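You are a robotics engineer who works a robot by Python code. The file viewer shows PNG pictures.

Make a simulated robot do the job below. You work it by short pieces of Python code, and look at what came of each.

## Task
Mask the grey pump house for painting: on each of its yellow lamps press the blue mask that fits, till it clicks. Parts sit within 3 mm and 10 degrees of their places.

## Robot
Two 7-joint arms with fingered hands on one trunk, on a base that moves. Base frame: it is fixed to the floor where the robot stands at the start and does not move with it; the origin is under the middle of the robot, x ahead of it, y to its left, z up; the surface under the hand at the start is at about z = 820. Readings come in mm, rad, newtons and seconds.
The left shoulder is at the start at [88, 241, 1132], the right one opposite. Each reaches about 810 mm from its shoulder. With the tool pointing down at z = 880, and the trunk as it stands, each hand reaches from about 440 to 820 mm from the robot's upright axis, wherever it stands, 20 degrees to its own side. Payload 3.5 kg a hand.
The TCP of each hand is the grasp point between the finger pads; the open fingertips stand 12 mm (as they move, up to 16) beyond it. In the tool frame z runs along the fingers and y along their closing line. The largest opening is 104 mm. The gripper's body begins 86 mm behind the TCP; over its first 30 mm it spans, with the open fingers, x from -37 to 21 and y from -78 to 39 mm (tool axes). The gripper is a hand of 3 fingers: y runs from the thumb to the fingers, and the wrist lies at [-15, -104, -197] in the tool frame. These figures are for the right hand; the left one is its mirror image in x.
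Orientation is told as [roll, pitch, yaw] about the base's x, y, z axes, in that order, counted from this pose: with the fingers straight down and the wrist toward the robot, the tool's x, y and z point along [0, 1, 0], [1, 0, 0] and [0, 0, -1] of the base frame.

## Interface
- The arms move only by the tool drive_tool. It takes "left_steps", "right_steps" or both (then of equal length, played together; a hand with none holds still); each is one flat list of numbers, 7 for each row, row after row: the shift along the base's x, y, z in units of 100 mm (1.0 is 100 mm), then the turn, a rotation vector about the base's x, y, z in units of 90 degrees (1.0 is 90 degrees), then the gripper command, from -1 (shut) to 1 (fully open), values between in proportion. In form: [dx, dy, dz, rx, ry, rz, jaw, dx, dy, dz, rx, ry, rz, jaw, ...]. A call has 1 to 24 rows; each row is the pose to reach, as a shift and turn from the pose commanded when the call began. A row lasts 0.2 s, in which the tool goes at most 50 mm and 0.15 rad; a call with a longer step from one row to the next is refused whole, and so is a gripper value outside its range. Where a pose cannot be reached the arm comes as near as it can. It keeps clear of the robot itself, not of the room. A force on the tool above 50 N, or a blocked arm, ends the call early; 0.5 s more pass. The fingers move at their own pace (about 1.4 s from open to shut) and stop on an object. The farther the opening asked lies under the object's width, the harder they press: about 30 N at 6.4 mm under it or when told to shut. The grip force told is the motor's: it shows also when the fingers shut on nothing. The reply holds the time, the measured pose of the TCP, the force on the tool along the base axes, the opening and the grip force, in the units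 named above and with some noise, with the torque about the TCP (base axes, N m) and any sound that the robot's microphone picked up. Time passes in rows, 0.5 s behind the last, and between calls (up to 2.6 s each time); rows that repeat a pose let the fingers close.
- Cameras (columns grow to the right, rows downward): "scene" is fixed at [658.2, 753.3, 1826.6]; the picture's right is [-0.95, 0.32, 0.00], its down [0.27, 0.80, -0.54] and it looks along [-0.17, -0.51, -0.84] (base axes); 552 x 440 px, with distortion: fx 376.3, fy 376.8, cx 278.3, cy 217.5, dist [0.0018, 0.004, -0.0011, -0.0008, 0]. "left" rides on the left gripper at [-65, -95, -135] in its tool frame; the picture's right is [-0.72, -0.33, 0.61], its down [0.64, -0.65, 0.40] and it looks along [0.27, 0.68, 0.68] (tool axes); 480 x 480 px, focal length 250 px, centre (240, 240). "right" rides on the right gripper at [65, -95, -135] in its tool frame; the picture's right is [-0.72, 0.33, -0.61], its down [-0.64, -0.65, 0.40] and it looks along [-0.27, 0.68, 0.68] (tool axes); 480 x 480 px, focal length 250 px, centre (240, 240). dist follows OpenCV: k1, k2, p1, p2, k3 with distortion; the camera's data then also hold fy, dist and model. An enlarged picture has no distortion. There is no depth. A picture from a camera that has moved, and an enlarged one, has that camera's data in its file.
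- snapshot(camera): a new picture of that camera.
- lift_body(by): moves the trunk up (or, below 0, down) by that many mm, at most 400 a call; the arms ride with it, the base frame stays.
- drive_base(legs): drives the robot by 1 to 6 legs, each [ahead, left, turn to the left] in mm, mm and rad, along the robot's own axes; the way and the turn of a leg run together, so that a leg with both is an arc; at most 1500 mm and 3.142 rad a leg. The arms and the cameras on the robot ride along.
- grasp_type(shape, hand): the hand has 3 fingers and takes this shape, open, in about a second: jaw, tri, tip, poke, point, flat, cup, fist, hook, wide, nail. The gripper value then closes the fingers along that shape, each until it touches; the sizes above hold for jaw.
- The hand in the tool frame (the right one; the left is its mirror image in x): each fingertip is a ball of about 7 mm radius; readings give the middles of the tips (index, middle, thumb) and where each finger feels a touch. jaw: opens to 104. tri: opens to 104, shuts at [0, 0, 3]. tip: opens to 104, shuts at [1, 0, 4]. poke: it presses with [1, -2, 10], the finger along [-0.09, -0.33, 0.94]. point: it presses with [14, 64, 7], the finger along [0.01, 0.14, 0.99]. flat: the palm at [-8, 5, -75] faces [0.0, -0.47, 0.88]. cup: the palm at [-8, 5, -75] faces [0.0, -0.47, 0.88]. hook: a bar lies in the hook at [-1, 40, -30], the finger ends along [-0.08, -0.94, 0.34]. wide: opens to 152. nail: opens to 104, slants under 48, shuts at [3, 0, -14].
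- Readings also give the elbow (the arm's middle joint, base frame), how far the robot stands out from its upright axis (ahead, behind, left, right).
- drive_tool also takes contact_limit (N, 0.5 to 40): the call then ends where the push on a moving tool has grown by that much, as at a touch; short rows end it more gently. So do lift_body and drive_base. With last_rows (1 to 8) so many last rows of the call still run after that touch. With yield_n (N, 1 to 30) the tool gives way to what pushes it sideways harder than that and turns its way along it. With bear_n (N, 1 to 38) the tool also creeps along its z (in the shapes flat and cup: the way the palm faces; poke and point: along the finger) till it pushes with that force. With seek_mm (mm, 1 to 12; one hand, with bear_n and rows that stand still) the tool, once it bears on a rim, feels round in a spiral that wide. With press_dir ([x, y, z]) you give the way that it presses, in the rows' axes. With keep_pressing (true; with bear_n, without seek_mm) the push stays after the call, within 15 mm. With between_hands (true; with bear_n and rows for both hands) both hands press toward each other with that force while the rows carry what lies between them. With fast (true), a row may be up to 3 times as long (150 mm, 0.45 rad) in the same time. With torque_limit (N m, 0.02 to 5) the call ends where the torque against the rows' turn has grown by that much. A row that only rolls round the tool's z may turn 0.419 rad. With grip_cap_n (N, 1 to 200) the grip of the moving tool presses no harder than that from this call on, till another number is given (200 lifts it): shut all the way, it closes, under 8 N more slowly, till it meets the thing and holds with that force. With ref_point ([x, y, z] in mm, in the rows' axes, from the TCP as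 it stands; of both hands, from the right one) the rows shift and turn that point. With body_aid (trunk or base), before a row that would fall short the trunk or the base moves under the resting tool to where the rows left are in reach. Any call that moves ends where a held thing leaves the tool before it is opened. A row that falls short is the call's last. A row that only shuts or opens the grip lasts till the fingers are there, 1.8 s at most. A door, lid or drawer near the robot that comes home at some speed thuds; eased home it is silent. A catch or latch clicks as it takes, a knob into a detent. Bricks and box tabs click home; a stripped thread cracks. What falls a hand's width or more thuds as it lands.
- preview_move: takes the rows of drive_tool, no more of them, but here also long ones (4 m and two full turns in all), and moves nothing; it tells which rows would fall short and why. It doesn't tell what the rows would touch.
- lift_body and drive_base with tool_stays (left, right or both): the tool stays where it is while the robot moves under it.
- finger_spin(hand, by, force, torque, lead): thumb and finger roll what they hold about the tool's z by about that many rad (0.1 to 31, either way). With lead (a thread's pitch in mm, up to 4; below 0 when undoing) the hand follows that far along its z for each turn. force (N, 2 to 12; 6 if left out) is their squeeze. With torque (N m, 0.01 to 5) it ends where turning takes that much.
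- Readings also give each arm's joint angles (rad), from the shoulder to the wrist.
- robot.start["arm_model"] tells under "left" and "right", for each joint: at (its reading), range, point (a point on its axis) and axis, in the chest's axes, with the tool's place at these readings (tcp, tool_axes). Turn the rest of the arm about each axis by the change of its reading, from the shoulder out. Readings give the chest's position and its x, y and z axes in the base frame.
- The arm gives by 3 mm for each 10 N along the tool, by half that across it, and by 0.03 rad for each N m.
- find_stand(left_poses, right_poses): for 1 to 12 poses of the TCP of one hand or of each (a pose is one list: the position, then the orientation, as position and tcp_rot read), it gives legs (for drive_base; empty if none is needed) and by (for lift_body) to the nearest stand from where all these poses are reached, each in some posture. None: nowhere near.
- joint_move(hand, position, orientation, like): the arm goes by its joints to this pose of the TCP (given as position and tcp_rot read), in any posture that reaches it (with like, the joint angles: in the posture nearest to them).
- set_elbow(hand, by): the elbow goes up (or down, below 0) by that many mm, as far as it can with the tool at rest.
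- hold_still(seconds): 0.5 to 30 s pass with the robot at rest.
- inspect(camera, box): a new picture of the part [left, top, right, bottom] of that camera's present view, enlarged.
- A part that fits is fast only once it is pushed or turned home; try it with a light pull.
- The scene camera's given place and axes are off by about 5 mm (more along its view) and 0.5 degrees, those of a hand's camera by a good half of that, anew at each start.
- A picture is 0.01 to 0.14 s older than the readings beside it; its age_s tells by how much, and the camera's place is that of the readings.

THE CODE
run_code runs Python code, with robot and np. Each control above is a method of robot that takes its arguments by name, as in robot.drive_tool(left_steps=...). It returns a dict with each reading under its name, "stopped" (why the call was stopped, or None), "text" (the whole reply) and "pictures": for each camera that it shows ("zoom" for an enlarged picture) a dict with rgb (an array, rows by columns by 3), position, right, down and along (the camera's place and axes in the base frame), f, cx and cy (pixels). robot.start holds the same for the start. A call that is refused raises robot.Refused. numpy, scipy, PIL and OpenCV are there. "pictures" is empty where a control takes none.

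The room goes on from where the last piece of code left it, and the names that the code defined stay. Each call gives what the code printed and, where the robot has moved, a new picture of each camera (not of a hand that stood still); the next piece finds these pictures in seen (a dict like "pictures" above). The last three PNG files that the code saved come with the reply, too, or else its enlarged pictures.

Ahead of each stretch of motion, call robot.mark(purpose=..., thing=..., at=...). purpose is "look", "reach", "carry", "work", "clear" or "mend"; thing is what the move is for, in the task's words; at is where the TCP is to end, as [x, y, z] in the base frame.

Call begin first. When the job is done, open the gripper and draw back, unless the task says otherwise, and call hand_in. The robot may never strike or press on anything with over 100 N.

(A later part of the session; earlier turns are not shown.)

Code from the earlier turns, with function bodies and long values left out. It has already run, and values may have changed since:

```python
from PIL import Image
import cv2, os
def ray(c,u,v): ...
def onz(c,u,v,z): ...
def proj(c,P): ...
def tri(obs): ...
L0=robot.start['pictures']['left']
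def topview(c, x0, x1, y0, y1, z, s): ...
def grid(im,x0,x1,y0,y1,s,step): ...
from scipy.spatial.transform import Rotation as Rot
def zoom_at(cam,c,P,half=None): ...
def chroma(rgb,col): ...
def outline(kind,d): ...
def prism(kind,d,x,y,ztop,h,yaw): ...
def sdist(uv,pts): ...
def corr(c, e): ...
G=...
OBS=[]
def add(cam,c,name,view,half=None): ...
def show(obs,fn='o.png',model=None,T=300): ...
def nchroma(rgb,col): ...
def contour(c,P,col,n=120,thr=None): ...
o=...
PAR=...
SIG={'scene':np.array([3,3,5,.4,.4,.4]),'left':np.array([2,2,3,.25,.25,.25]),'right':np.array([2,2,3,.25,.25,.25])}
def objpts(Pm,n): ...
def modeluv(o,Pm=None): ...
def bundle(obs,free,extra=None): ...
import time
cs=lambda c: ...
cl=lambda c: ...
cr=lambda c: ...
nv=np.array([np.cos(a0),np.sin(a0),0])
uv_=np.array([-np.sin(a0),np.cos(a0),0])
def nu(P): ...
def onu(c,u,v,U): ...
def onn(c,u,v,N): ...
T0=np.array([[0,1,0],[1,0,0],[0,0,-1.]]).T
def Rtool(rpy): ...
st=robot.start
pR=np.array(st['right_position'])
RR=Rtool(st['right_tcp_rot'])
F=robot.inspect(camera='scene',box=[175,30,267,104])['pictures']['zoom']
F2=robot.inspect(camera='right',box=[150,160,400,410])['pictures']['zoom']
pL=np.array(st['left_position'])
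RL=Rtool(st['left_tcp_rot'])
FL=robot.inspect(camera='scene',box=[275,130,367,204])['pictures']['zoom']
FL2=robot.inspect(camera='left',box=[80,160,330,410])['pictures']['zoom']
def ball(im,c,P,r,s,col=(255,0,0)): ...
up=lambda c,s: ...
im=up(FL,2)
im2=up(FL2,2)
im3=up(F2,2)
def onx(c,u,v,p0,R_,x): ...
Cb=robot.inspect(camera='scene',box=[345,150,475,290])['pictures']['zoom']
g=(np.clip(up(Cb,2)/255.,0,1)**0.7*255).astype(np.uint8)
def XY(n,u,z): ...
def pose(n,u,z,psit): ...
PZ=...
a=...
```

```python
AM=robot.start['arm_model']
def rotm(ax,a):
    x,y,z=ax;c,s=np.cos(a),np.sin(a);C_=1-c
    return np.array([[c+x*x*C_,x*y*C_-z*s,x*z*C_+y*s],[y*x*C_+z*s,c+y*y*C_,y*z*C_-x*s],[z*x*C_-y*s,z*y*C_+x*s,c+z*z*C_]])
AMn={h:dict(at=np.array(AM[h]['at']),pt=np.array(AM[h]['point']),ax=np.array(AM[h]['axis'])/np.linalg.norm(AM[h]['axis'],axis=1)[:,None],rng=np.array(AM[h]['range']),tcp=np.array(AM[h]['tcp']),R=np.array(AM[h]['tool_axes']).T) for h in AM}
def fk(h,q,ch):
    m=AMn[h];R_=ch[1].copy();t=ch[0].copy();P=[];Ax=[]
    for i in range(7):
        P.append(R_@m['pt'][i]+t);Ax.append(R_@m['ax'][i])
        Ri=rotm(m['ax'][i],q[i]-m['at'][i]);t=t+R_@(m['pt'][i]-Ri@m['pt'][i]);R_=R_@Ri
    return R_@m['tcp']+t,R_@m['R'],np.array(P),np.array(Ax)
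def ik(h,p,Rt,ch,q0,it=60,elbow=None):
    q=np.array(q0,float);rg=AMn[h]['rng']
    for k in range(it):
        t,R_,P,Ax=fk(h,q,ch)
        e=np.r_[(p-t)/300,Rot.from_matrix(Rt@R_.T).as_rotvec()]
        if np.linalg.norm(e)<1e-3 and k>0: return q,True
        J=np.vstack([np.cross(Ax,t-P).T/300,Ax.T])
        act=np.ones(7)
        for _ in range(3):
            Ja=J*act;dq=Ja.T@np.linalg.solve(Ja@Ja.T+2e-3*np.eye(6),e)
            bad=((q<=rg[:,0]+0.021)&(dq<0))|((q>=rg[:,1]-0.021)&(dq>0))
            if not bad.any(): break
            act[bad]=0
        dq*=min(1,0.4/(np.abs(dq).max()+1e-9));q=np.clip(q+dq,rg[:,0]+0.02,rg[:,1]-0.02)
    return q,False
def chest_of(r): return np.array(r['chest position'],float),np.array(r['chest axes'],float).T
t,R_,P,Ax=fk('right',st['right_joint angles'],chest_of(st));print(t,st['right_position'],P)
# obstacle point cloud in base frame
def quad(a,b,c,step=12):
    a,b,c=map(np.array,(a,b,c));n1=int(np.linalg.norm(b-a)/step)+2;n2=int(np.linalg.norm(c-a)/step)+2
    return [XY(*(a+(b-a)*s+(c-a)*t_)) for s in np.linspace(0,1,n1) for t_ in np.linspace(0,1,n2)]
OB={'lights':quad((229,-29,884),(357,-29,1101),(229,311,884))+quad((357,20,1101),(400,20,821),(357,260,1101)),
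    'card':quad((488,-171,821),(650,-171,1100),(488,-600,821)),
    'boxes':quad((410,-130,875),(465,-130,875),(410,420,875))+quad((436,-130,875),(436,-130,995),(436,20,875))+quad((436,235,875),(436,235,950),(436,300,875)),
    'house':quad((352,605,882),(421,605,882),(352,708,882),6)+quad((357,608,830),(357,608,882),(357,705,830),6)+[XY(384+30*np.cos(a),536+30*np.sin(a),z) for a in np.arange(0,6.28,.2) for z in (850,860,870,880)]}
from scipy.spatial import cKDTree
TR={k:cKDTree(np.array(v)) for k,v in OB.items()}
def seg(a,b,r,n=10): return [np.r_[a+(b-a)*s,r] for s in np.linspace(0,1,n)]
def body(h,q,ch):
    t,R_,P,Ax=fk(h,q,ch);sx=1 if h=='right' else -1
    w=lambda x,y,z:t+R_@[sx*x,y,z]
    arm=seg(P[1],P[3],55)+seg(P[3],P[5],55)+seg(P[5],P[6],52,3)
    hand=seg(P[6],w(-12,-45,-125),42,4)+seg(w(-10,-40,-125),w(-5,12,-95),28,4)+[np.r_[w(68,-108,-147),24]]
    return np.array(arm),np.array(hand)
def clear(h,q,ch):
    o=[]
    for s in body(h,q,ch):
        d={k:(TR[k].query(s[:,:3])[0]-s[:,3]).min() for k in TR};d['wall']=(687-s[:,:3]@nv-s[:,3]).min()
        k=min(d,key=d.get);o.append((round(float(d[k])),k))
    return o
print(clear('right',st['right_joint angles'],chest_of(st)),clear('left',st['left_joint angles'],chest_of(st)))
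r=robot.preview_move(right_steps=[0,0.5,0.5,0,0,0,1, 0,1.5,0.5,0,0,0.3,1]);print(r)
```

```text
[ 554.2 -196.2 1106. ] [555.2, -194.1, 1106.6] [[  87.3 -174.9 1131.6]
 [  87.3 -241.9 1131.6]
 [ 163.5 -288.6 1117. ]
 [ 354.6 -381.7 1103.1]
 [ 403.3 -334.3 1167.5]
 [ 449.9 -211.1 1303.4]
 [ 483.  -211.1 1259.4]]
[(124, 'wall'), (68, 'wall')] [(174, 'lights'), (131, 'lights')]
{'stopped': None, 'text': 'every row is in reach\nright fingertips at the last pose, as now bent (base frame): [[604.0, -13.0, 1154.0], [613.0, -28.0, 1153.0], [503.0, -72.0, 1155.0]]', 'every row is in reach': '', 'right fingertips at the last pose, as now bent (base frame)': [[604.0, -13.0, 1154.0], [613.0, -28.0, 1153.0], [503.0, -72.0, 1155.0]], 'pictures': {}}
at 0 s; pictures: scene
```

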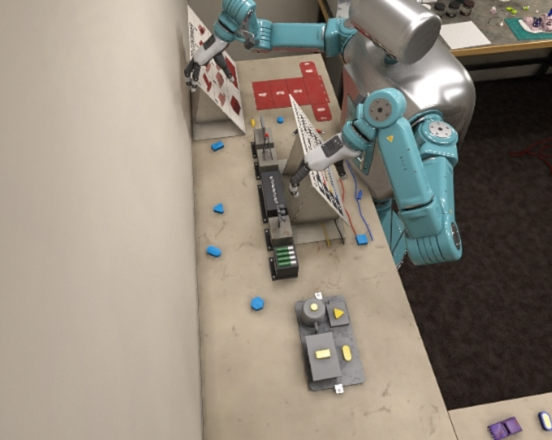

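```python
def rows_to(p0,R0_,p1,R1,jaw,n):
    rv=Rot.from_matrix(R1@R0_.T).as_rotvec();out=[]
    for s in np.linspace(0,1,n+1)[1:]: out+=[*((p1-p0)*s/100),*(rv*s/(np.pi/2)),jaw]
    return [float(x) for x in out]
for k in ['tri3','rect24','rnd0']:
    p=PZ[k];print(k,robot.preview_move(right_steps=rows_to(pR,RR,np.array(p[:3]),Rtool(p[3:]),1,6))['text'])
def chest_at(n0,u0,th,z,pitch):
    Rz=Rot.from_euler('z',np.radians(th-9.3)).as_matrix();Ry=Rot.from_euler('y',pitch).as_matrix()
    return XY(n0,u0,0)+Rz@np.array([355*np.sin(pitch),0,z]),Rz@Ry
def swivels(h,p,ch):
    # all postures by elbow swivel
    Rt=Rtool(p[3:]);p=np.array(p[:3]);sols=[]
    rs=np.random.RandomState(0);rg=AMn[h]['rng']
    for i in range(7):
        q0=np.array([rs.uniform(0.3,1.8),rs.uniform(0,1.3),rs.uniform(-1.8,0),rs.uniform(0.6,1.6),rs.uniform(0,2),rs.uniform(-1.6,-.3),rs.uniform(-1,1.5)])
        q,ok=ik(h,p,Rt,ch,q0,40)
        if ok: sols.append(q)
    return sols
def report(h,keys,ch):
    for k in keys:
        s=swivels(h,PZ[k],ch)
        o=sorted([(clear(h,q,ch),q) for q in s],key=lambda x:x[0][0][0])
        if not o: print('  ',k,'none');continue
        print('  ',k,len(o),'arm',o[0][0][0],o[-1][0][0],'hand',o[0][0][1],'best q',np.round(o[-1][1],1),'elb',nu(fk(h,o[-1][1],ch)[2][3]))
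for u0,th,z,pt in [(200,50,1330,0),(280,50,1330,0),(200,65,1330,0)]:
    print(u0,th,z);report('right',['rect24','rect66','rnd0','rnd60','tri3','tri63','obl','Lrect0','Lrect90','Lobl','Ltri60','Ltri120','Lrnd'],chest_at(5,u0,th,z,pt))
```

```text
tri3 every row is in reach
right fingertips at the last pose, as now bent (base frame): [[683.0, 48.0, 823.0], [683.0, 31.0, 822.0], [567.0, 55.0, 824.0]]
rect24 every row is in reach
right fingertips at the last pose, as now bent (base frame): [[622.0, -197.0, 823.0], [627.0, -213.0, 822.0], [510.0, -232.0, 824.0]]
rnd0 right hand would fall short: row 4, 5, 6 (row 4: joint 4 at its end (1 is at the shoulder); short by 51.0 mm and 0.017 rad; the last pose is in reach with the trunk moved by 100.0 mm; with body_aid the robot looks for a place from which the rows are in reach)
right fingertips at the last pose, as now bent (base frame): [[370.0, -277.0, 823.0], [368.0, -294.0, 822.0], [254.0, -264.0, 824.0]]
200 50 1330
   rect24 4 arm (-13, 'card') (-13, 'card') hand (-21, 'card') best q [-1.   0.9  0.5  1.3  1.7 -0.3 -0.6] elb [ 295.2 -199.9 1206.7]
   rect66 6 arm (-1, 'boxes') (52, 'boxes') hand (28, 'card') best q [ 0.3  1.5 -1.4  1.5  0.8 -0.9  2.7] elb [ 444.2 -112.6 1274.3]
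   rnd0 1 arm (135, 'boxes') (135, 'boxes') hand (86, 'boxes') best q [-1.1 -0.1  0.9  1.7  1.4 -0.4 -0.6] elb [  36.3 -147.5 1185.2]
   rnd60 3 arm (57, 'lights') (69, 'lights') hand (54, 'lights') best q [-1.1 -0.1  0.7  1.9 -0.  -0.8  1.4] elb [  36.9 -138.9 1173. ]
   tri3 7 arm (-32, 'lights') (68, 'boxes') hand (38, 'wall') best q [ 0.9  1.2 -1.9  1.6  0.2 -0.9  2.1] elb [ 474.3  -40.5 1243.7]
   tri63 7 arm (28, 'lights') (45, 'wall') hand (40, 'wall') best q [ 0.2  1.3 -1.   1.4  1.9 -0.2 -0.6] elb [ 442.7  -90.9 1225.7]
   obl 7 arm (-47, 'lights') (68, 'wall') hand (17, 'wall') best q [ 1.   0.6 -1.8  1.   0.8 -1.3  2.2] elb [ 461.2  138.4 1193.5]
   Lrect0 none
   Lrect90 7 arm (24, 'lights') (37, 'lights') hand (73, 'house') best q [ 1.2 -0.1 -1.8  0.4  1.8 -0.5 -0.3] elb [ 329.6  305.2 1204.5]
   Lobl 7 arm (37, 'lights') (39, 'lights') hand (29, 'house') best q [ 0.9 -0.3 -0.7  0.3  0.6 -0.5 -0.4] elb [ 272.5  307.1 1168.4]
   Ltri60 7 arm (-49, 'lights') (-1, 'lights') hand (44, 'house') best q [ 1.2  0.2 -2.1  1.4  0.5 -0.9  1.7] elb [ 398.3  260.4 1214.2]
   Ltri120 7 arm (-50, 'lights') (2, 'lights') hand (50, 'house') best q [ 1.1  0.3 -1.8  1.1  1.7 -0.4 -0.6] elb [ 413.5  230.  1194.2]
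   Lrnd 7 arm (-51, 'lights') (14, 'lights') hand (76, 'house') best q [ 1.3  0.3 -2.   1.5  0.6 -0.8  1.6] elb [ 440.1  225.3 1240.4]
280 50 1330
   rect24 6 arm (-13, 'card') (-13, 'card') hand (-21, 'card') best q [-0.8  0.7  0.7  1.   1.9 -0.6 -1.1] elb [ 277.8 -103.6 1167.7]
   rect66 6 arm (-32, 'lights') (52, 'boxes') hand (28, 'card') best q [ 0.6  1.5 -1.9  1.4  0.8 -0.7  2.7] elb [ 442.7  -38.  1286.1]
   rnd0 2 arm (135, 'boxes') (135, 'boxes') hand (86, 'boxes') best q [-1.1  0.1  1.   1.4  1.8 -0.6 -1.1] elb [  68.2  -83.9 1176.9]
   rnd60 3 arm (16, 'lights') (69, 'lights') hand (54, 'lights') best q [-1.1  0.   0.9  1.7  0.2 -0.6  1.2] elb [  54.3  -79.3 1183.3]
   tri3 7 arm (-51, 'lights') (74, 'boxes') hand (38, 'wall') best q [ 1.   1.4 -2.1  1.7  0.1 -0.7  2.3] elb [ 466.9    5.8 1271.4]
   tri63 7 arm (-8, 'lights') (45, 'wall') hand (40, 'wall') best q [ 0.3  1.4 -1.4  1.3  0.4  0.2  1. ] elb [ 446.1  -24.8 1260.4]
   obl 7 arm (-49, 'lights') (68, 'wall') hand (17, 'wall') best q [ 1.   0.9 -1.7  1.3  0.7 -1.3  2.3] elb [ 477.8  142.1 1204.4]
   Lrect0 7 arm (41, 'lights') (85, 'lights') hand (73, 'house') best q [ 1.2 -0.1 -1.9  0.8  0.9 -1.4  2.1] elb [ 323.8  391.4 1211. ]
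   Lrect90 7 arm (-47, 'lights') (72, 'lights') hand (73, 'house') best q [ 1.2  0.3 -1.9  1.2  1.1 -0.4  0.5] elb [ 432.   309.  1226.9]
   Lobl 7 arm (-51, 'lights') (35, 'lights') hand (28, 'house') best q [ 1.1  0.2 -2.   1.1  0.7 -0.4  0.9] elb [ 399.6  326.  1194.2]
   Ltri60 7 arm (-52, 'lights') (10, 'lights') hand (44, 'house') best q [ 1.2  0.4 -2.1  1.7  0.3 -1.   1.8] elb [ 438.1  289.9 1212.3]
   Ltri120 7 arm (-50, 'lights') (26, 'lights') hand (50, 'house') best q [ 1.1  0.5 -1.9  1.5  1.3 -0.4 -0.2] elb [ 456.   243.6 1200.7]
   Lrnd 7 arm (-50, 'lights') (24, 'lights') hand (76, 'house') best q [ 1.3  0.6 -2.1  1.8  0.4 -0.9  1.7] elb [ 472.8  245.8 1243.6]
200 65 1330
   rect24 5 arm (-13, 'card') (-13, 'card') hand (-21, 'card') best q [-1.   0.4  0.9  1.2  1.8 -0.5 -0.9] elb [ 275.1 -141.7 1177.6]
   rect66 2 arm (-14, 'lights') (2, 'lights') hand (28, 'card') best q [-0.8  0.5  0.8  1.5  0.2 -1.3  1.8] elb [ 293.6 -107.6 1135.8]
   rnd0 1 arm (135, 'boxes') (135, 'boxes') hand (86, 'boxes') best q [-1.1 -0.3  1.1  1.5  1.8 -0.5 -1.1] elb [  67.3  -91.6 1183.2]
   rnd60 2 arm (-10, 'lights') (69, 'lights') hand (54, 'lights') best q [-1.1 -0.4  1.   1.8  0.2 -0.6  1.1] elb [  51.8  -73.8 1177.3]
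   tri3 7 arm (-17, 'lights') (76, 'boxes') hand (38, 'wall') best q [ 0.4  1.5 -1.5  1.8  0.1 -0.9  2.5] elb [ 510.    10.1 1276.4]
   tri63 6 arm (4, 'lights') (45, 'wall') hand (40, 'wall') best q [-0.9  1.   0.3  1.5  1.7 -0.3 -0.7] elb [ 415.2  -89.8 1205.6]
   obl 6 arm (-46, 'lights') (68, 'wall') hand (17, 'wall') best q [ 0.9  1.  -1.6  1.3  0.8 -1.3  2.4] elb [ 508.8  140.7 1210.7]
   Lrect0 7 arm (69, 'lights') (90, 'lights') hand (73, 'house') best q [ 1.2 -0.1 -1.9  0.5  0.9 -1.3  2. ] elb [ 294.4  386.4 1207.7]
   Lrect90 7 arm (-46, 'lights') (81, 'lights') hand (73, 'house') best q [ 1.3  0.4 -1.9  1.1  1.1 -0.4  0.6] elb [ 439.6  314.7 1234.4]
   Lobl 7 arm (-50, 'lights') (43, 'lights') hand (28, 'house') best q [ 1.2  0.3 -2.   1.   0.8 -0.4  1. ] elb [ 400.8  332.5 1201.9]
   Ltri60 7 arm (-51, 'lights') (16, 'lights') hand (44, 'house') best q [ 1.2  0.5 -2.1  1.6  0.4 -1.   1.9] elb [ 444.   299.8 1215.9]
   Ltri120 7 arm (-47, 'lights') (42, 'lights') hand (50, 'house') best q [ 1.2  0.6 -2.   1.4  1.3 -0.3  0.1] elb [ 471.7  266.9 1223.1]
   Lrnd 7 arm (-48, 'lights') (29, 'lights') hand (76, 'house') best q [ 1.3  0.7 -2.   1.7  0.4 -1.   1.8] elb [ 486.2  256.9 1245.3]
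at 0 s; pictures: scene
```

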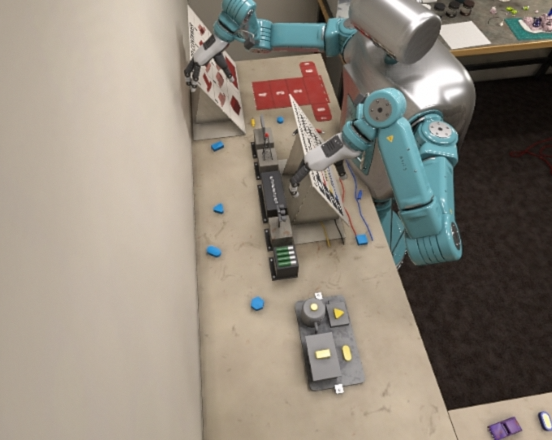

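```python
Lw=robot.inspect(camera='left',box=[0,300,200,480])['pictures']['zoom']
Image.fromarray(up(Lw,1.6)).save('a.png')
for u,v in [(90,360),(67,470),(80,400),(130,330)]: print(u,v,nu(onz(cl(L0),u,v,821)))
print('start');report('right',['rect66'],chest_of(st))
for u0,th,z,pt in [(480,45,1380,0),(480,60,1400,0),(400,60,1430,0)]:
    print(u0,th,z);report('right',['rnd60','tri3','tri63','obl','Lrect90','Lobl','Ltri60','Ltri120','Lrnd','Lrnd0'],chest_at(5,u0,th,z,pt))
```

```text
90 360 [ 647.9 1288.7  821. ]
67 470 [ 341.5 1319.5  821. ]
80 400 [ 523.8 1313.5  821. ]
130 330 [ 662.8 1038.3  821. ]
start
   rect66 7 arm (-51, 'boxes') (13, 'boxes') hand (28, 'card') best q [ 1.5  0.4 -1.6  1.5  0.9 -1.9  2.3] elb [ 415.2 -280.6 1063.9]
480 45 1380
   rnd60 none
   tri3 7 arm (-18, 'lights') (55, 'lights') hand (38, 'wall') best q [ 0.1  1.3 -1.4  1.2 -0.8 -0.3  3. ] elb [ 403.2  132.4 1283.9]
   tri63 none
   obl 7 arm (-44, 'lights') (68, 'wall') hand (17, 'wall') best q [ 0.8  1.1 -1.8  1.3  0.5 -0.9  2.3] elb [ 445.9  221.7 1255.8]
   Lrect90 7 arm (-33, 'lights') (109, 'house') hand (73, 'house') best q [ 1.1  0.7 -2.   1.7  0.4 -0.4  1. ] elb [ 468.1  343.2 1263.3]
   Lobl 7 arm (-34, 'lights') (59, 'house') hand (28, 'house') best q [ 0.9  0.6 -2.   1.7  0.  -0.5  1.3] elb [ 441.1  363.9 1216.5]
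   Ltri60 7 arm (-15, 'lights') (22, 'lights') hand (44, 'house') best q [ 0.9  0.8 -2.1  2.  -0.2 -1.1  1.9] elb [ 446.9  309.4 1221.4]
   Ltri120 7 arm (-42, 'lights') (73, 'house') hand (50, 'house') best q [ 1.3  0.7 -2.5  1.8  2.3  0.2 -1.2] elb [ 476.2  360.1 1289.9]
   Lrnd 7 arm (-28, 'lights') (33, 'lights') hand (76, 'house') best q [ 1.   1.  -2.1  2.  -0.2 -0.9  1.7] elb [ 465.   264.9 1269.6]
   Lrnd0 7 arm (-25, 'lights') (58, 'lights') hand (76, 'house') best q [ 0.9  0.7 -1.9  2.   0.3 -1.7  2.4] elb [ 441.7  331.7 1212.8]
480 60 1400
   rnd60 none
   tri3 5 arm (-14, 'lights') (33, 'lights') hand (38, 'wall') best q [-0.9  0.9  0.   1.  -1.2 -0.1  3. ] elb [ 361.6  145.  1262.9]
   tri63 none
   obl 6 arm (6, 'lights') (68, 'wall') hand (17, 'wall') best q [ 0.3  1.3 -1.5  1.3  0.4 -0.8  2.6] elb [ 481.9  268.2 1285.9]
   Lrect90 7 arm (2, 'lights') (109, 'house') hand (73, 'house') best q [ 1.   1.  -2.   1.8 -0.1 -0.5  1.5] elb [ 504.4  384.6 1287.3]
   Lobl 7 arm (-26, 'lights') (60, 'house') hand (28, 'house') best q [ 0.8  0.8 -2.   1.7 -0.3 -0.6  1.6] elb [ 474.9  415.  1235.6]
   Ltri60 7 arm (-18, 'lights') (66, 'lights') hand (44, 'house') best q [ 0.8  0.8 -2.3  2.  -0.4 -1.2  2.2] elb [ 478.3  397.7 1237.7]
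   Ltri120 7 arm (-29, 'lights') (73, 'house') hand (50, 'house') best q [ 1.   1.  -2.3  1.8  2.3  0.3 -1.4] elb [ 503.5  377.3 1284.9]
   Lrnd 7 arm (-15, 'lights') (62, 'lights') hand (76, 'house') best q [ 1.   1.1 -2.4  2.1 -0.4 -1.   2.2] elb [ 508.3  360.1 1298.7]
   Lrnd0 7 arm (-5, 'lights') (98, 'lights') hand (76, 'house') best q [ 0.7  0.9 -1.9  2.1  0.2 -1.7  2.7] elb [ 475.6  385.9 1232.5]
400 60 1430
   rnd60 none
   tri3 7 arm (-10, 'lights') (70, 'lights') hand (38, 'wall') best q [-0.4  1.2 -0.9  1.1 -0.7 -0.5  3. ] elb [ 434.5  127.6 1294.1]
   tri63 none
   obl 6 arm (7, 'lights') (68, 'wall') hand (17, 'wall') best q [ 0.1  1.  -1.   1.2  0.4 -1.   2.3] elb [ 453.8  211.4 1253.1]
   Lrect90 7 arm (4, 'lights') (109, 'house') hand (73, 'house') best q [ 1.   0.8 -1.9  1.5  0.1 -0.4  1.3] elb [ 479.5  368.9 1285.1]
   Lobl 7 arm (-14, 'lights') (59, 'house') hand (28, 'house') best q [ 0.8  0.6 -1.9  1.4 -0.1 -0.5  1.6] elb [ 439.9  390.6 1240. ]
   Ltri60 7 arm (-21, 'lights') (46, 'lights') hand (44, 'house') best q [ 0.8  0.7 -2.1  1.8 -0.2 -1.1  2.1] elb [ 454.5  350.2 1241.6]
   Ltri120 7 arm (-29, 'lights') (64, 'lights') hand (50, 'house') best q [ 0.7  0.9 -1.9  1.6  0.2 -0.1  0.6] elb [ 475.7  313.2 1263.3]
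   Lrnd 7 arm (-24, 'lights') (49, 'lights') hand (76, 'house') best q [ 0.9  0.9 -2.   1.9 -0.2 -1.   2. ] elb [ 490.1  309.1 1287. ]
   Lrnd0 7 arm (-8, 'lights') (84, 'lights') hand (77, 'house') best q [ 0.7  0.7 -1.8  1.8  0.3 -1.6  2.6] elb [ 449.6  360.1 1238.7]
at 0 s; pictures: a.png
```

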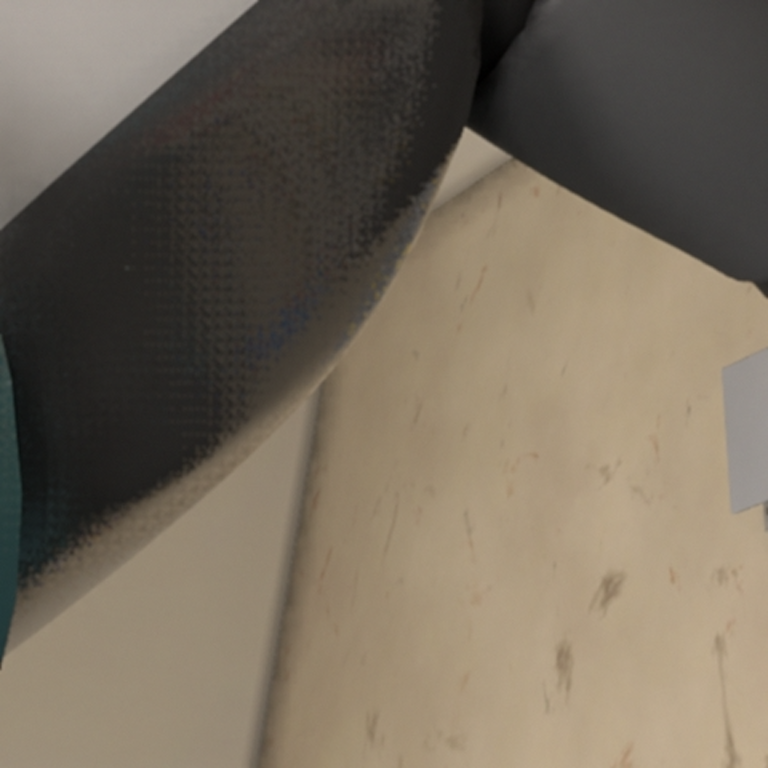

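```python
Tz=robot.inspect(camera='scene',box=[222,105,314,179])['pictures']['zoom']
im=up(Tz,2);c=cs(Tz)
def line(im,c,a,b,s,col):
    uv=proj(c,np.array([a,b]))*s;cv2.line(im,tuple(map(int,uv[0])),tuple(map(int,uv[1])),col,1,cv2.LINE_AA)
for u0 in (-90,10):
    for z in range(821,1022,25):
        line(im,c,XY(410,u0,z),XY(465,u0,z),2,(0,255,0) if u0<0 else (255,255,0));q=proj(c,XY(410,u0,z))*2;cv2.putText(im,str(z),(int(q[0])+3+(40 if u0>0 else 0),int(q[1])),0,0.45,(0,255,0) if u0<0 else (255,255,0),1)
Image.fromarray(im).save('a.png')
Image.fromarray(up(robot.inspect(camera='right',box=[0,370,120,480])['pictures']['zoom'],1.5)).save('b.png')
```

```text
at 0 s; pictures: a.png, b.png
```

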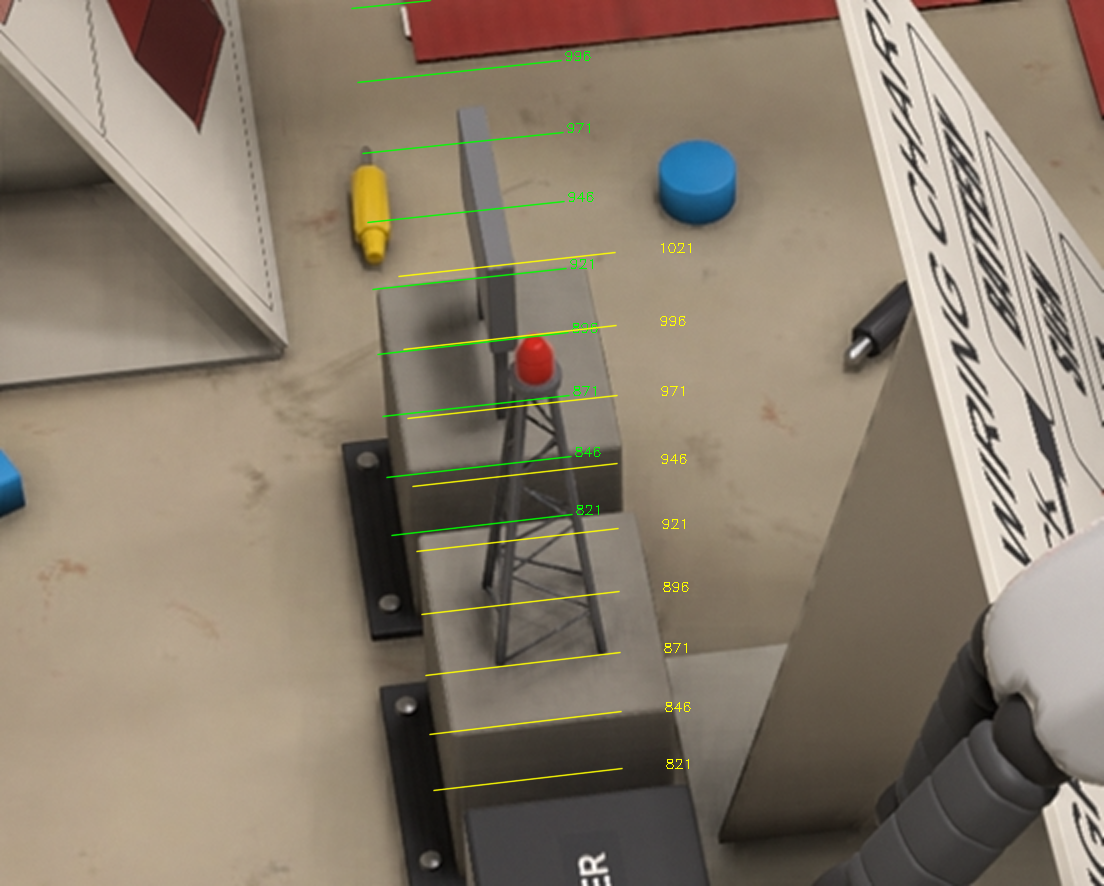

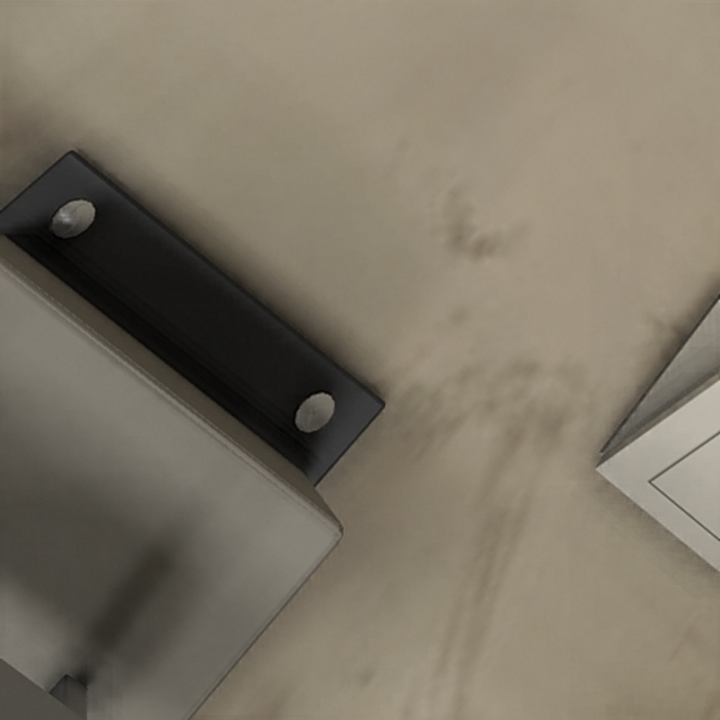

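```python
OB['boxes']=quad((408,-130,872),(465,-130,872),(408,420,872))+quad((433,-124,872),(433,-124,958),(433,-56,872),6)+quad((434,-5,872),(434,-5,992),(434,10,872),6)+quad((436,225,875),(436,225,960),(436,300,875))
TR={k:cKDTree(np.array(v)) for k,v in OB.items()}
from scipy.interpolate import PchipInterpolator
def Ryaw(psit,roll=0,pitch=0):
    return Rot.from_euler('z',np.radians(psit-9.3)).as_matrix()@Rot.from_euler('xy',np.radians([roll,pitch])).as_matrix()@T0
CMD={'right':[pR.copy(),RR.copy(),1.0],'left':[pL.copy(),RL.copy(),1.0]}
LAST=dict(st)
def jw(mm): return float(np.clip(mm/52-1,-1,1))
def plan(h,wps,vmax=42,wmax=0.135,nmin=2,ease=True):
    # wps: list of (pos,R,jaw); smooth path through them; gives list of poses
    p0,R0_,j0=CMD[h];K=[np.r_[p0,0,0,0,j0]];prev=np.zeros(3)
    for p,R_,j in wps:
        rv=Rot.from_matrix(R_@R0_.T).as_rotvec();a=np.linalg.norm(rv)
        if a>1e-6:
            alt=rv*(1-2*np.pi/a)
            if np.linalg.norm(alt-prev)<np.linalg.norm(rv-prev): rv=alt
        prev=rv;K.append(np.r_[p,rv,j])
    K=np.array(K);d=np.maximum(np.maximum(np.linalg.norm(np.diff(K[:,:3],axis=0),axis=1)/vmax,np.linalg.norm(np.diff(K[:,3:6],axis=0),axis=1)/wmax),1e-3)
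    s=np.r_[0,np.cumsum(d)];f=PchipInterpolator(s,K,axis=0) if len(K)>2 else (lambda x:K[0]+np.outer(x/s[-1],K[1]-K[0]))
    ss=np.linspace(0,s[-1],400);D=f(ss)
    c=np.r_[0,np.cumsum(np.maximum(np.linalg.norm(np.diff(D[:,:3],axis=0),axis=1)/vmax,np.linalg.norm(np.diff(D[:,3:6],axis=0),axis=1)/wmax)+1e-9)]
    n=max(nmin,int(np.ceil(c[-1]+(1.3 if ease else 0))));w=np.ones(n)
    if ease and n>=3:
        w[0]=0.6;w[-1]=0.35
        if n>4: w[-2]=0.75
    X=f(np.interp(np.cumsum(w)/w.sum()*c[-1],c,ss))
    return [(x[:3],Rot.from_rotvec(x[3:6]).as_matrix()@R0_,float(np.clip(x[6],-1,1))) for x in X]
def torows(h,poses):
    p0,R0_,_=CMD[h];out=[];prev=np.zeros(3)
    for p,R_,j in poses:
        rv=Rot.from_matrix(R_@R0_.T).as_rotvec();a=np.linalg.norm(rv)
        if a>1e-6:
            alt=rv*(1-2*np.pi/a)
            if np.linalg.norm(alt-prev)<np.linalg.norm(rv-prev): rv=alt
        prev=rv;out+=[*((p-p0)/100),*(rv/(np.pi/2)),j]
    return [float(x) for x in out]
OFF=np.zeros(3)
def fingers(h,p,R_):
    sx=1 if h=='right' else -1
    s=np.array([np.r_[p+R_@[sx*x,y,z],r] for x,y,z,r in [(6,30,4,7),(-11,30,4,7),(0,-30,4,8),(9,43,-37,9),(-15,53,-37,10),(12,31,-80,11),(-16,31,-80,11),(0,-36,-47,12)]])
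    d={k:(TR[k].query(s[:,:3])[0]-s[:,3]).min() for k in TR};d['wall']=(687-s[:,:3]@nv-s[:,3]).min();k=min(d,key=d.get);return round(float(d[k])),k
def sim(h,poses,q=None,ch=None,every=1):
    q=np.array(LAST[h+'_joint angles']) if q is None else q;ch=ch or chest_of(LAST)
    for i,(p,R_,j) in enumerate(poses):
        q,ok=ik(h,p,R_,ch,q)
        if i%every==0 or i==len(poses)-1 or not ok: print(i,nu(p),ok,clear(h,q,ch),fingers(h,p,R_),'elb',nu(fk(h,q,ch)[2][3]),q)
    return q
def brief(r,h):
    with np.printoptions(precision=2):
        print('t',r['time_s'],'stopped',r['stopped'],'| pos',r[h+'_position'],'nu',nu(r[h+'_position']),'rpy',np.degrees(r[h+'_tcp_rot']),'F',r[h+'_force'],'T',r[h+'_ft_torque'],'open',r[h+'_opening'],'grip',r[h+'_grasp_force'])
        print('  tips',r[h+'_fingertips'],'elbow',nu(r[h+'_elbow']),'q',r[h+'_joint angles'],clear(h,r[h+'_joint angles'],chest_of(r)))
        ex={k:v for k,v in r.items() if k not in st and k!='pictures'}
        if ex: print('  ',ex)
def sync(h,r):
    CMD[h][0]=np.array(r[h+'_position'],float);CMD[h][1]=Rtool(r[h+'_tcp_rot'])
def go(h,poses,**kw):
    r=robot.drive_tool(**{h+'_steps':torows(h,poses)},**kw);LAST.update(r)
    CMD[h]=[poses[-1][0].copy(),poses[-1][1].copy(),poses[-1][2]]
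    if r['stopped'] or 'bear_n' in kw: sync(h,r)
    brief(r,h);return r
ps=plan('right',[(XY(570,-75,1010),Ryaw(-35),jw(60)),(XY(580,-85,915),Ryaw(-60),jw(42)),(XY(590,-108,868),Ryaw(-66),jw(42))])
q=sim('right',ps);sim('right',[(XY(595,-122,832),Ryaw(-66),0)],q)
print(robot.preview_move(right_steps=torows('right',ps+[(XY(595,-122,832),Ryaw(-66),jw(42))]))['text'])
```

```text
0 [ 577.1  -96.5 1100.9] True [(128, 'wall'), (70, 'wall')] (46, 'wall') elb [ 411.2 -323.5 1116. ] [ 1.6  0.6 -0.8  1.8  0.9 -2.   0.9]
1 [ 574.2  -89.1 1088.9] True [(133, 'wall'), (73, 'wall')] (51, 'wall') elb [ 411.6 -323.4 1128.2] [ 1.7  0.6 -0.9  1.8  1.  -2.   1.1]
2 [ 572.2  -83.3 1074.1] True [(136, 'wall'), (76, 'wall')] (55, 'wall') elb [ 412.3 -321.1 1139.8] [ 1.7  0.6 -1.1  1.8  1.  -2.   1.3]
3 [ 571.   -79.1 1057.1] True [(131, 'lights'), (78, 'wall')] (57, 'card') elb [ 413.4 -316.4 1149.8] [ 1.8  0.6 -1.2  1.8  1.  -2.   1.5]
4 [ 570.3  -76.3 1038.2] True [(116, 'lights'), (80, 'wall')] (52, 'card') elb [ 414.9 -309.6 1157.4] [ 1.8  0.5 -1.3  1.8  1.  -2.   1.7]
5 [ 570.   -75.1 1018. ] True [(103, 'lights'), (82, 'wall')] (47, 'card') elb [ 416.8 -301.2 1162.2] [ 1.9  0.5 -1.4  1.8  1.1 -2.   1.8]
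6 [570.4 -75.3 996.5] True [(93, 'lights'), (75, 'card')] (41, 'card') elb [ 419.  -291.8 1163.2] [ 1.9  0.5 -1.5  1.8  1.1 -2.   2. ]
7 [572.6 -77.1 972. ] True [(86, 'lights'), (66, 'card')] (35, 'card') elb [ 421.7 -282.1 1156.8] [ 1.9  0.4 -1.6  1.7  1.1 -2.   2.1]
8 [576.2 -80.5 943. ] True [(84, 'lights'), (56, 'card')] (31, 'card') elb [ 424.1 -272.9 1144.5] [ 1.8  0.4 -1.6  1.6  1.1 -2.   2.2]
9 [581.4 -87.5 906.2] True [(72, 'boxes'), (43, 'card')] (32, 'card') elb [ 425.3 -266.3 1123.7] [ 1.7  0.4 -1.6  1.6  1.1 -2.   2.3]
10 [ 587.2 -101.   879.9] True [(70, 'boxes'), (30, 'card')] (27, 'card') elb [ 424.  -270.3 1110.1] [ 1.7  0.4 -1.7  1.5  1.1 -1.9  2.4]
11 [ 590. -108.  868.] True [(69, 'boxes'), (25, 'card')] (25, 'card') elb [ 423.1 -273.  1104.3] [ 1.7  0.4 -1.7  1.5  1.1 -1.9  2.4]
0 [ 595. -122.  832.] True [(57, 'boxes'), (26, 'card')] (36, 'card') elb [ 420.  -279.4 1087.6] [ 1.6  0.4 -1.7  1.5  1.  -1.8  2.4]
every row is in reach
right fingertips at the last pose, as now bent (base frame): [[588.0, -272.0, 829.0], [572.0, -277.0, 828.0], [552.0, -160.0, 830.0]]
at 0 s; pictures: scene
```

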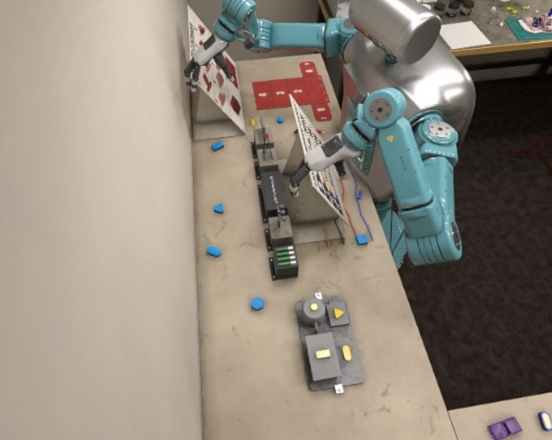

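```python
robot.mark(purpose='reach',thing='blue rectangular mask',at=[568,-216,832])
ps=plan('right',[(XY(570,-75,1010),Ryaw(-35),jw(60)),(XY(580,-85,925),Ryaw(-60),jw(42)),(XY(586,-97,890),Ryaw(-66),jw(42))])
r=go('right',ps)
for k in G:
    if k in PAR: G[k]=(PAR[k][0],PAR[k][1],PAR['zM'][0]-6 if k[0]=='M' else PAR[k][5]-4)
c=r['pictures']['right']
o=add('right',c,'Mrect','r1',half=42)
show([o],model=modeluv,T=600)
```

```text
t 2.9 stopped None | pos [561.3, -190.8, 888.1] nu [584.76 -97.58 888.1 ] rpy [  0.06   0.29 -75.29] F [-0.2, -0.5, -0.6] T [0.0, 0.0, 0.0] open 41.9 grip 0.0
  tips [[5.8, 26.7, 3.7], [-11.1, 28.1, 4.8], [1.0, -27.8, 3.2]] elbow [ 427.81 -262.31 1146.4 ] q [1.841, 0.386, -1.836, 1.529, 1.244, -1.833, 2.429] [(73, 'boxes'), (29, 'card')]
   {"right joints allow a turn about the tool's z of": [1.047, -4.189]}
Traceback (most recent call last):
  File "code17", line 7, in <module>
    c=r['pictures']['right']
      ~~~~~~~~~~~~~^^^^^^^^^
KeyError: 'right'
at 3 s; pictures: scene, right
```

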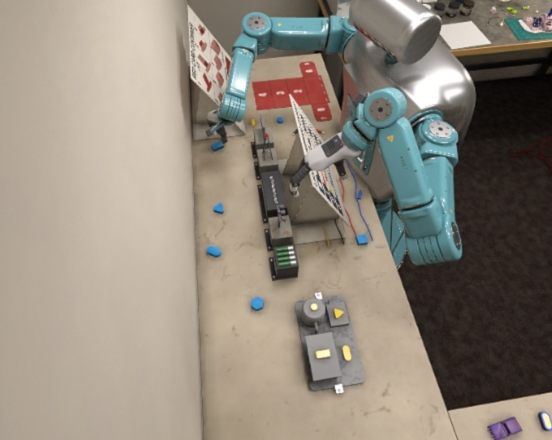

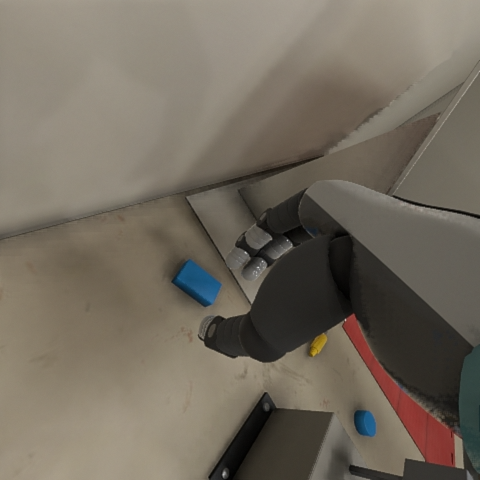

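```python
def add(cam,name,view,half=None,**kw):
    c=robot.snapshot(camera=cam)['pictures'][cam]
    z=zoom_at(cam,c,G[name],half);pts=contour(z,G[name],'b' if name[0]=='M' else 'y',**kw)
    o=dict(cam=cam,name=name,c=z,pts=pts,view=view);OBS.append(o);return o
OBS=[o for o in OBS if not (o['name']=='Lrnd')]
o1=add('right','Mrect','r1',42);o2=add('right','Mrnd','r1',40)
print(o1['c']['position'],seen['right']['position'])
show([o1,o2],'pre.png',model=modeluv,T=500)
# per-view pose noise
def modeluv(o,Pm=None):
    Pm=Pm or PAR
    c=corr(o['c'],Pm[o['cam']])
    if 'v_'+o['view'] in Pm: c=corr(c,Pm['v_'+o['view']])
    P=objpts(Pm,o['name'])
    if o.get('stand'):
        b=Pm[o['stand']];Rz=rotm([0,0,1],np.radians(b[2]));c0=np.array([450,400,0.]);P=(P-c0)@Rz.T+c0+[b[0],b[1],0]
    return proj(c,P)
def newview(v): PAR['v_'+v]=np.zeros(6);SIG['v_'+v]=np.array([.5,.5,.5,.08,.08,.08])
for v in ('l0','r0','r1'): newview(v)
free=[k for k in PAR if k not in('Lrnd',)]
t=time.time();bundle(OBS,free);print(time.time()-t)
show([o1,o2],'post.png',model=modeluv,T=500)
```

```text
[ 599.   -84.3 1023.2] [ 599.   -84.3 1023.2]
scene [ 1.06 -1.11 -1.29  0.21 -0.26 -0.37] +- [2.45 2.24 3.79 0.11 0.12 0.16]
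left [-1.27  0.14  4.24 -0.03 -0.21  0.06] +- [1.63 1.56 1.63 0.17 0.16 0.13]
right [ 1.14 -0.47  2.55  0.04  0.04  0.14] +- [1.48 1.2  1.63 0.19 0.17 0.15]
hM [12.8] +- [0.22]
hL [8.32] +- [0.52]
zM [833.16] +- [2.36]
Mobl [678.22 196.08 -42.72  43.9   23.65] +- [1.27 1.25 1.   0.46 0.38]
Mtri [628.15  50.94  -6.07  12.17  17.93] +- [1.05 1.04 0.64 0.12 0.17]
Mrect [ 570.87 -215.5    14.77   39.76   22.88] +- [0.98 0.92 0.37 0.25 0.2 ]
Mrnd [ 315.03 -271.53   -3.33   24.24   -0.  ] +- [ 1.61  1.39 10.81  0.22 99.  ]
Mhex [600.13 391.83   4.61  37.56  -0.  ] +- [ 1.51  1.75  1.31  0.32 99.  ]
Lrect [488.4  583.55  -9.26  33.2   15.71 890.98] +- [1.83 2.41 0.77 0.36 0.39 2.14]
Lobl [420.29 590.77  81.33  36.92  16.97 837.78] +- [1.93 2.55 0.89 0.54 0.29 2.33]
Ltri [405.42 492.65 170.96   8.67  14.69 854.1 ] +- [1.76 2.15 0.89 0.15 0.28 2.3 ]
v_l0 [-0.08  0.01  0.12 -0.   -0.02  0.01] +- [0.49 0.49 0.5  0.08 0.08 0.08]
v_r0 [-0.04 -0.01 -0.   -0.   -0.01  0.01] +- [0.48 0.49 0.49 0.08 0.08 0.07]
v_r1 [ 0.11 -0.02  0.07  0.    0.01  0.  ] +- [0.49 0.48 0.49 0.08 0.08 0.08]
[('Mobl', 's0', 0.35), ('Mtri', 's0', 0.23), ('Mrect', 's0', 1.0), ('Mrnd', 's0', 0.36), ('Mhex', 's0', 1.1), ('Lrect', 's0', 0.26), ('Lobl', 's0', 0.76), ('Ltri', 's0', 1.55), ('Mobl', 'l0', 0.23), ('Mtri', 'l0', 0.28), ('Mhex', 'l0', 0.34), ('Lrect', 'l0', 0.28), ('Lobl', 'l0', 0.92), ('Ltri', 'l0', 0.55), ('Mrect', 'r0', 0.44), ('Mtri', 'r0', 1.0), ('Mrect', 'r1', 0.82), ('Mrnd', 'r1', 0.36)]
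17.985697984695435
at 3 s; pictures: pre.png, post.png
```

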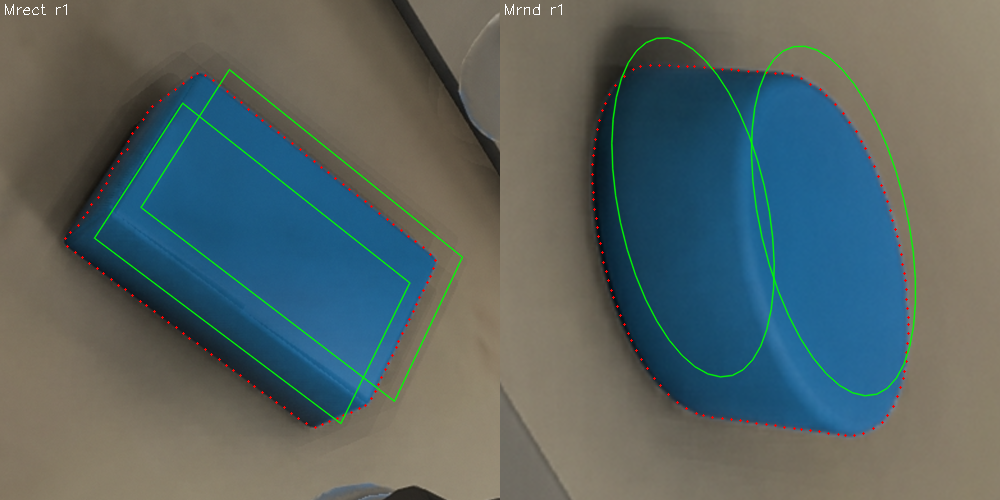

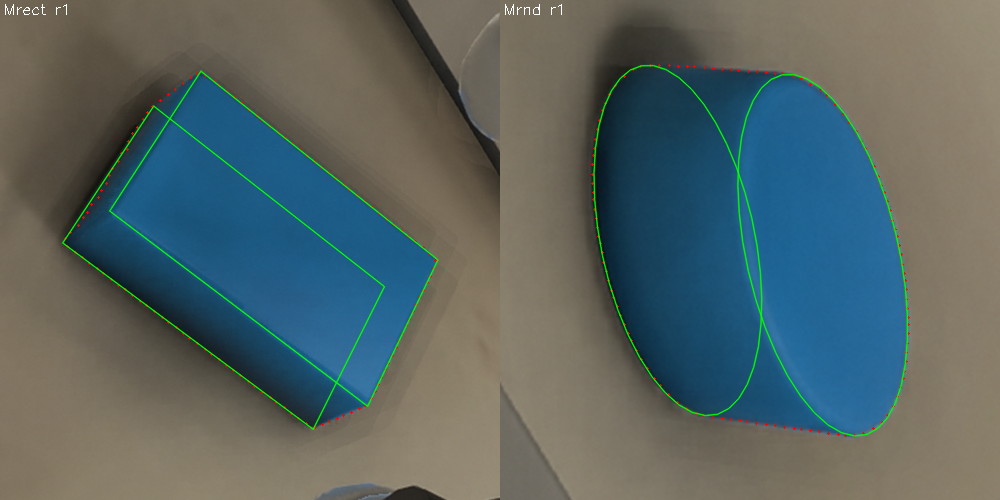

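```python
Rg=Ryaw(PAR['Mrect'][2]-90+9.3)
tg=np.array([PAR['Mrect'][0],PAR['Mrect'][1],0])+Rg@[1.5,0,0]
err=np.array(LAST['right_position'])-CMD['right'][0];print(err)
r=go('right',plan('right',[(tg+[0,0,850]-0.7*err,Rg,jw(42))],vmax=25,nmin=3))
err2=np.array(LAST['right_position'])-CMD['right'][0];print(err2,tg)
o1=add('right','Mrect','r2',48)
show([o1],'pre.png',model=modeluv,T=700)
Image.fromarray(up(o1['c'],1.5)).save('a.png')
```

```text
[-1.3 -0.4 -1.9]
t 4.0 stopped None | pos [572.4, -215.6, 851.2] nu [ 599.72 -120.26  851.2 ] rpy [ -0.11   0.46 -75.17] F [0.3, -0.2, -0.5] T [0.02, -0.01, -0.01] open 42.7 grip 0.1
  tips [[5.8, 28.6, 4.3], [-11.1, 28.1, 4.8], [1.0, -27.8, 3.2]] elbow [ 423.58 -271.72 1130.  ] q [1.787, 0.414, -1.89, 1.478, 1.187, -1.737, 2.396] [(62, 'card'), (23, 'card')]
   {"right joints allow a turn about the tool's z of": [1.222, -1.92]}
[-0.8 -0.7 -0.1] [ 572.3 -215.1    0. ]
Traceback (most recent call last):
  File "code19", line 7, in <module>
    o1=add('right','Mrect','r2',48)
  File "code18", line 4, in add
    z=zoom_at(cam,c,G[name],half);pts=contour(z,G[name],'b' if name[0]=='M' else 'y',**kw)
                                      ~~~~~~~^^^^^^^^^^^^^^^^^^^^^^^^^^^^^^^^^^^^^^^^^^^^^
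  File "code6", line 17, in contour
    mm=ndi.binary_fill_holes(lab==best[1]).astype(np.uint8)
                                  ~~~~^^^
TypeError: 'NoneType' object is not subscriptable
at 4 s; pictures: scene, right, 103_zoom.png
```

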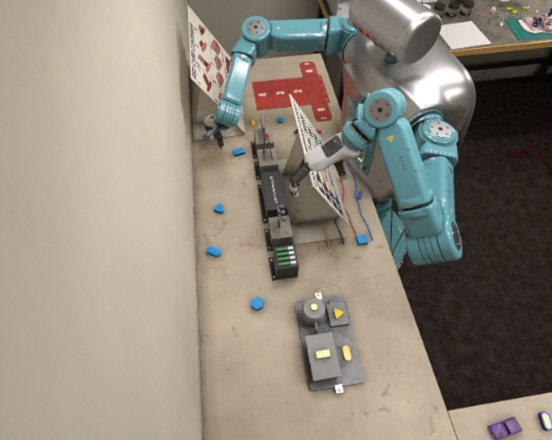

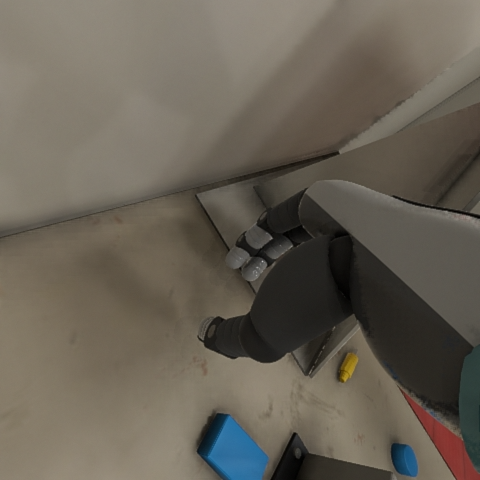

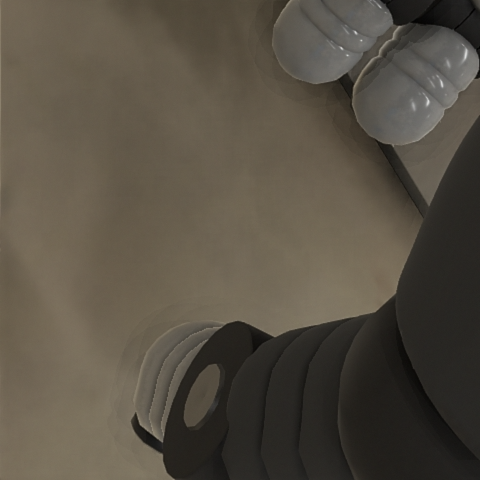

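```python
print(LAST['text'])
X,e=tri([(cs(seen['scene']),238.5,152),(cr(seen['right']),232,449)]);print(X,nu(X),e)
PAR['Nrect']=np.array([X[0],X[1],5,39.8,22.9]);G['Nrect']=tuple(X)
def objpts(Pm,n):
    p=Pm[n]
    if n[0] in 'MN': return prism(n[1:],p[3:5],p[0],p[1],Pm['zM'][0],Pm['hM'][0],p[2])
    return prism(n[1:],p[3:5],p[0],p[1],p[5],Pm['hL'][0],p[2])
def add(cam,name,view,half=None,**kw):
    c=robot.snapshot(camera=cam)['pictures'][cam]
    z=zoom_at(cam,c,G[name],half);pts=contour(z,G[name],'y' if name[0]=='L' else 'b',**kw)
    o=dict(cam=cam,name=name,c=z,pts=pts,view=view);OBS.append(o);return o
newview('r2')
o1=add('right','Nrect','r2',52);o2=add('scene','Nrect','s2');o3=add('right','Mrnd','r2',40)
bundle([o1,o2],['Nrect'])
show([o1,o2,o3],'post.png',model=modeluv,T=550)
W=robot.inspect(camera='scene',box=[185,100,305,196])['pictures']['zoom'];Image.fromarray(up(W,2)).save('a.png')
```

```text
time_s: 4.0
left_position: [412.1, 285.5, 1159.0]
left_tcp_rot: [0.0, -0.002, 0.0]
left_force: [0.6, -0.1, 0.1]
left_ft_torque: [0.01, -0.01, -0.02]
left_opening: 103.5
left_grasp_force: 0.1
left_shape: jaw
left_fingertips: [[-6.3, 58.6, 3.0], [11.0, 58.5, 4.4], [-0.1, -59.6, 1.8]]
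left_joint angles: [1.826, 1.065, -0.698, 2.185, 1.541, -2.007, 0.993]
left_elbow: [246.3, 492.2, 1166.7]
right_position: [572.4, -215.6, 851.2]
right_tcp_rot: [-0.002, 0.008, -1.312]
right_force: [0.3, -0.2, -0.5]
right_ft_torque: [0.02, -0.01, -0.01]
right_opening: 42.7
right_grasp_force: 0.1
right_shape: jaw
right_fingertips: [[5.8, 28.6, 4.3], [-11.1, 28.1, 4.8], [1.0, -27.8, 3.2]]
right_joint angles: [1.787, 0.414, -1.89, 1.478, 1.187, -1.737, 2.396]
right_elbow: [374.1, -336.6, 1130.0]
right joints allow a turn about the tool's z of: [1.222, -1.92]
trunk travel left (down, up): [-230.0, 524.0]
robot x, y, heading: [2.4, 2.4, 0.003]
stands out: [625.0, 240.0, 571.0, 410.0]
chest position: [68.1, 0.5, 1136.7]
chest axes: [[0.9819, 0.0, -0.1896], [0.0, 1.0, 0.0], [0.1896, 0.0, 0.9819]]
[ 507.6 -155.   837.9] [526.  -71.  837.9] [0.4, 0.4]
Nrect [ 501.14 -161.27    2.26   31.11   15.15] +- [0.3  0.2  0.64 0.61 0.4 ]
[('Nrect', 'r2', 41.67), ('Nrect', 's2', 8.92)]
at 4 s; pictures: post.png, a.png
```

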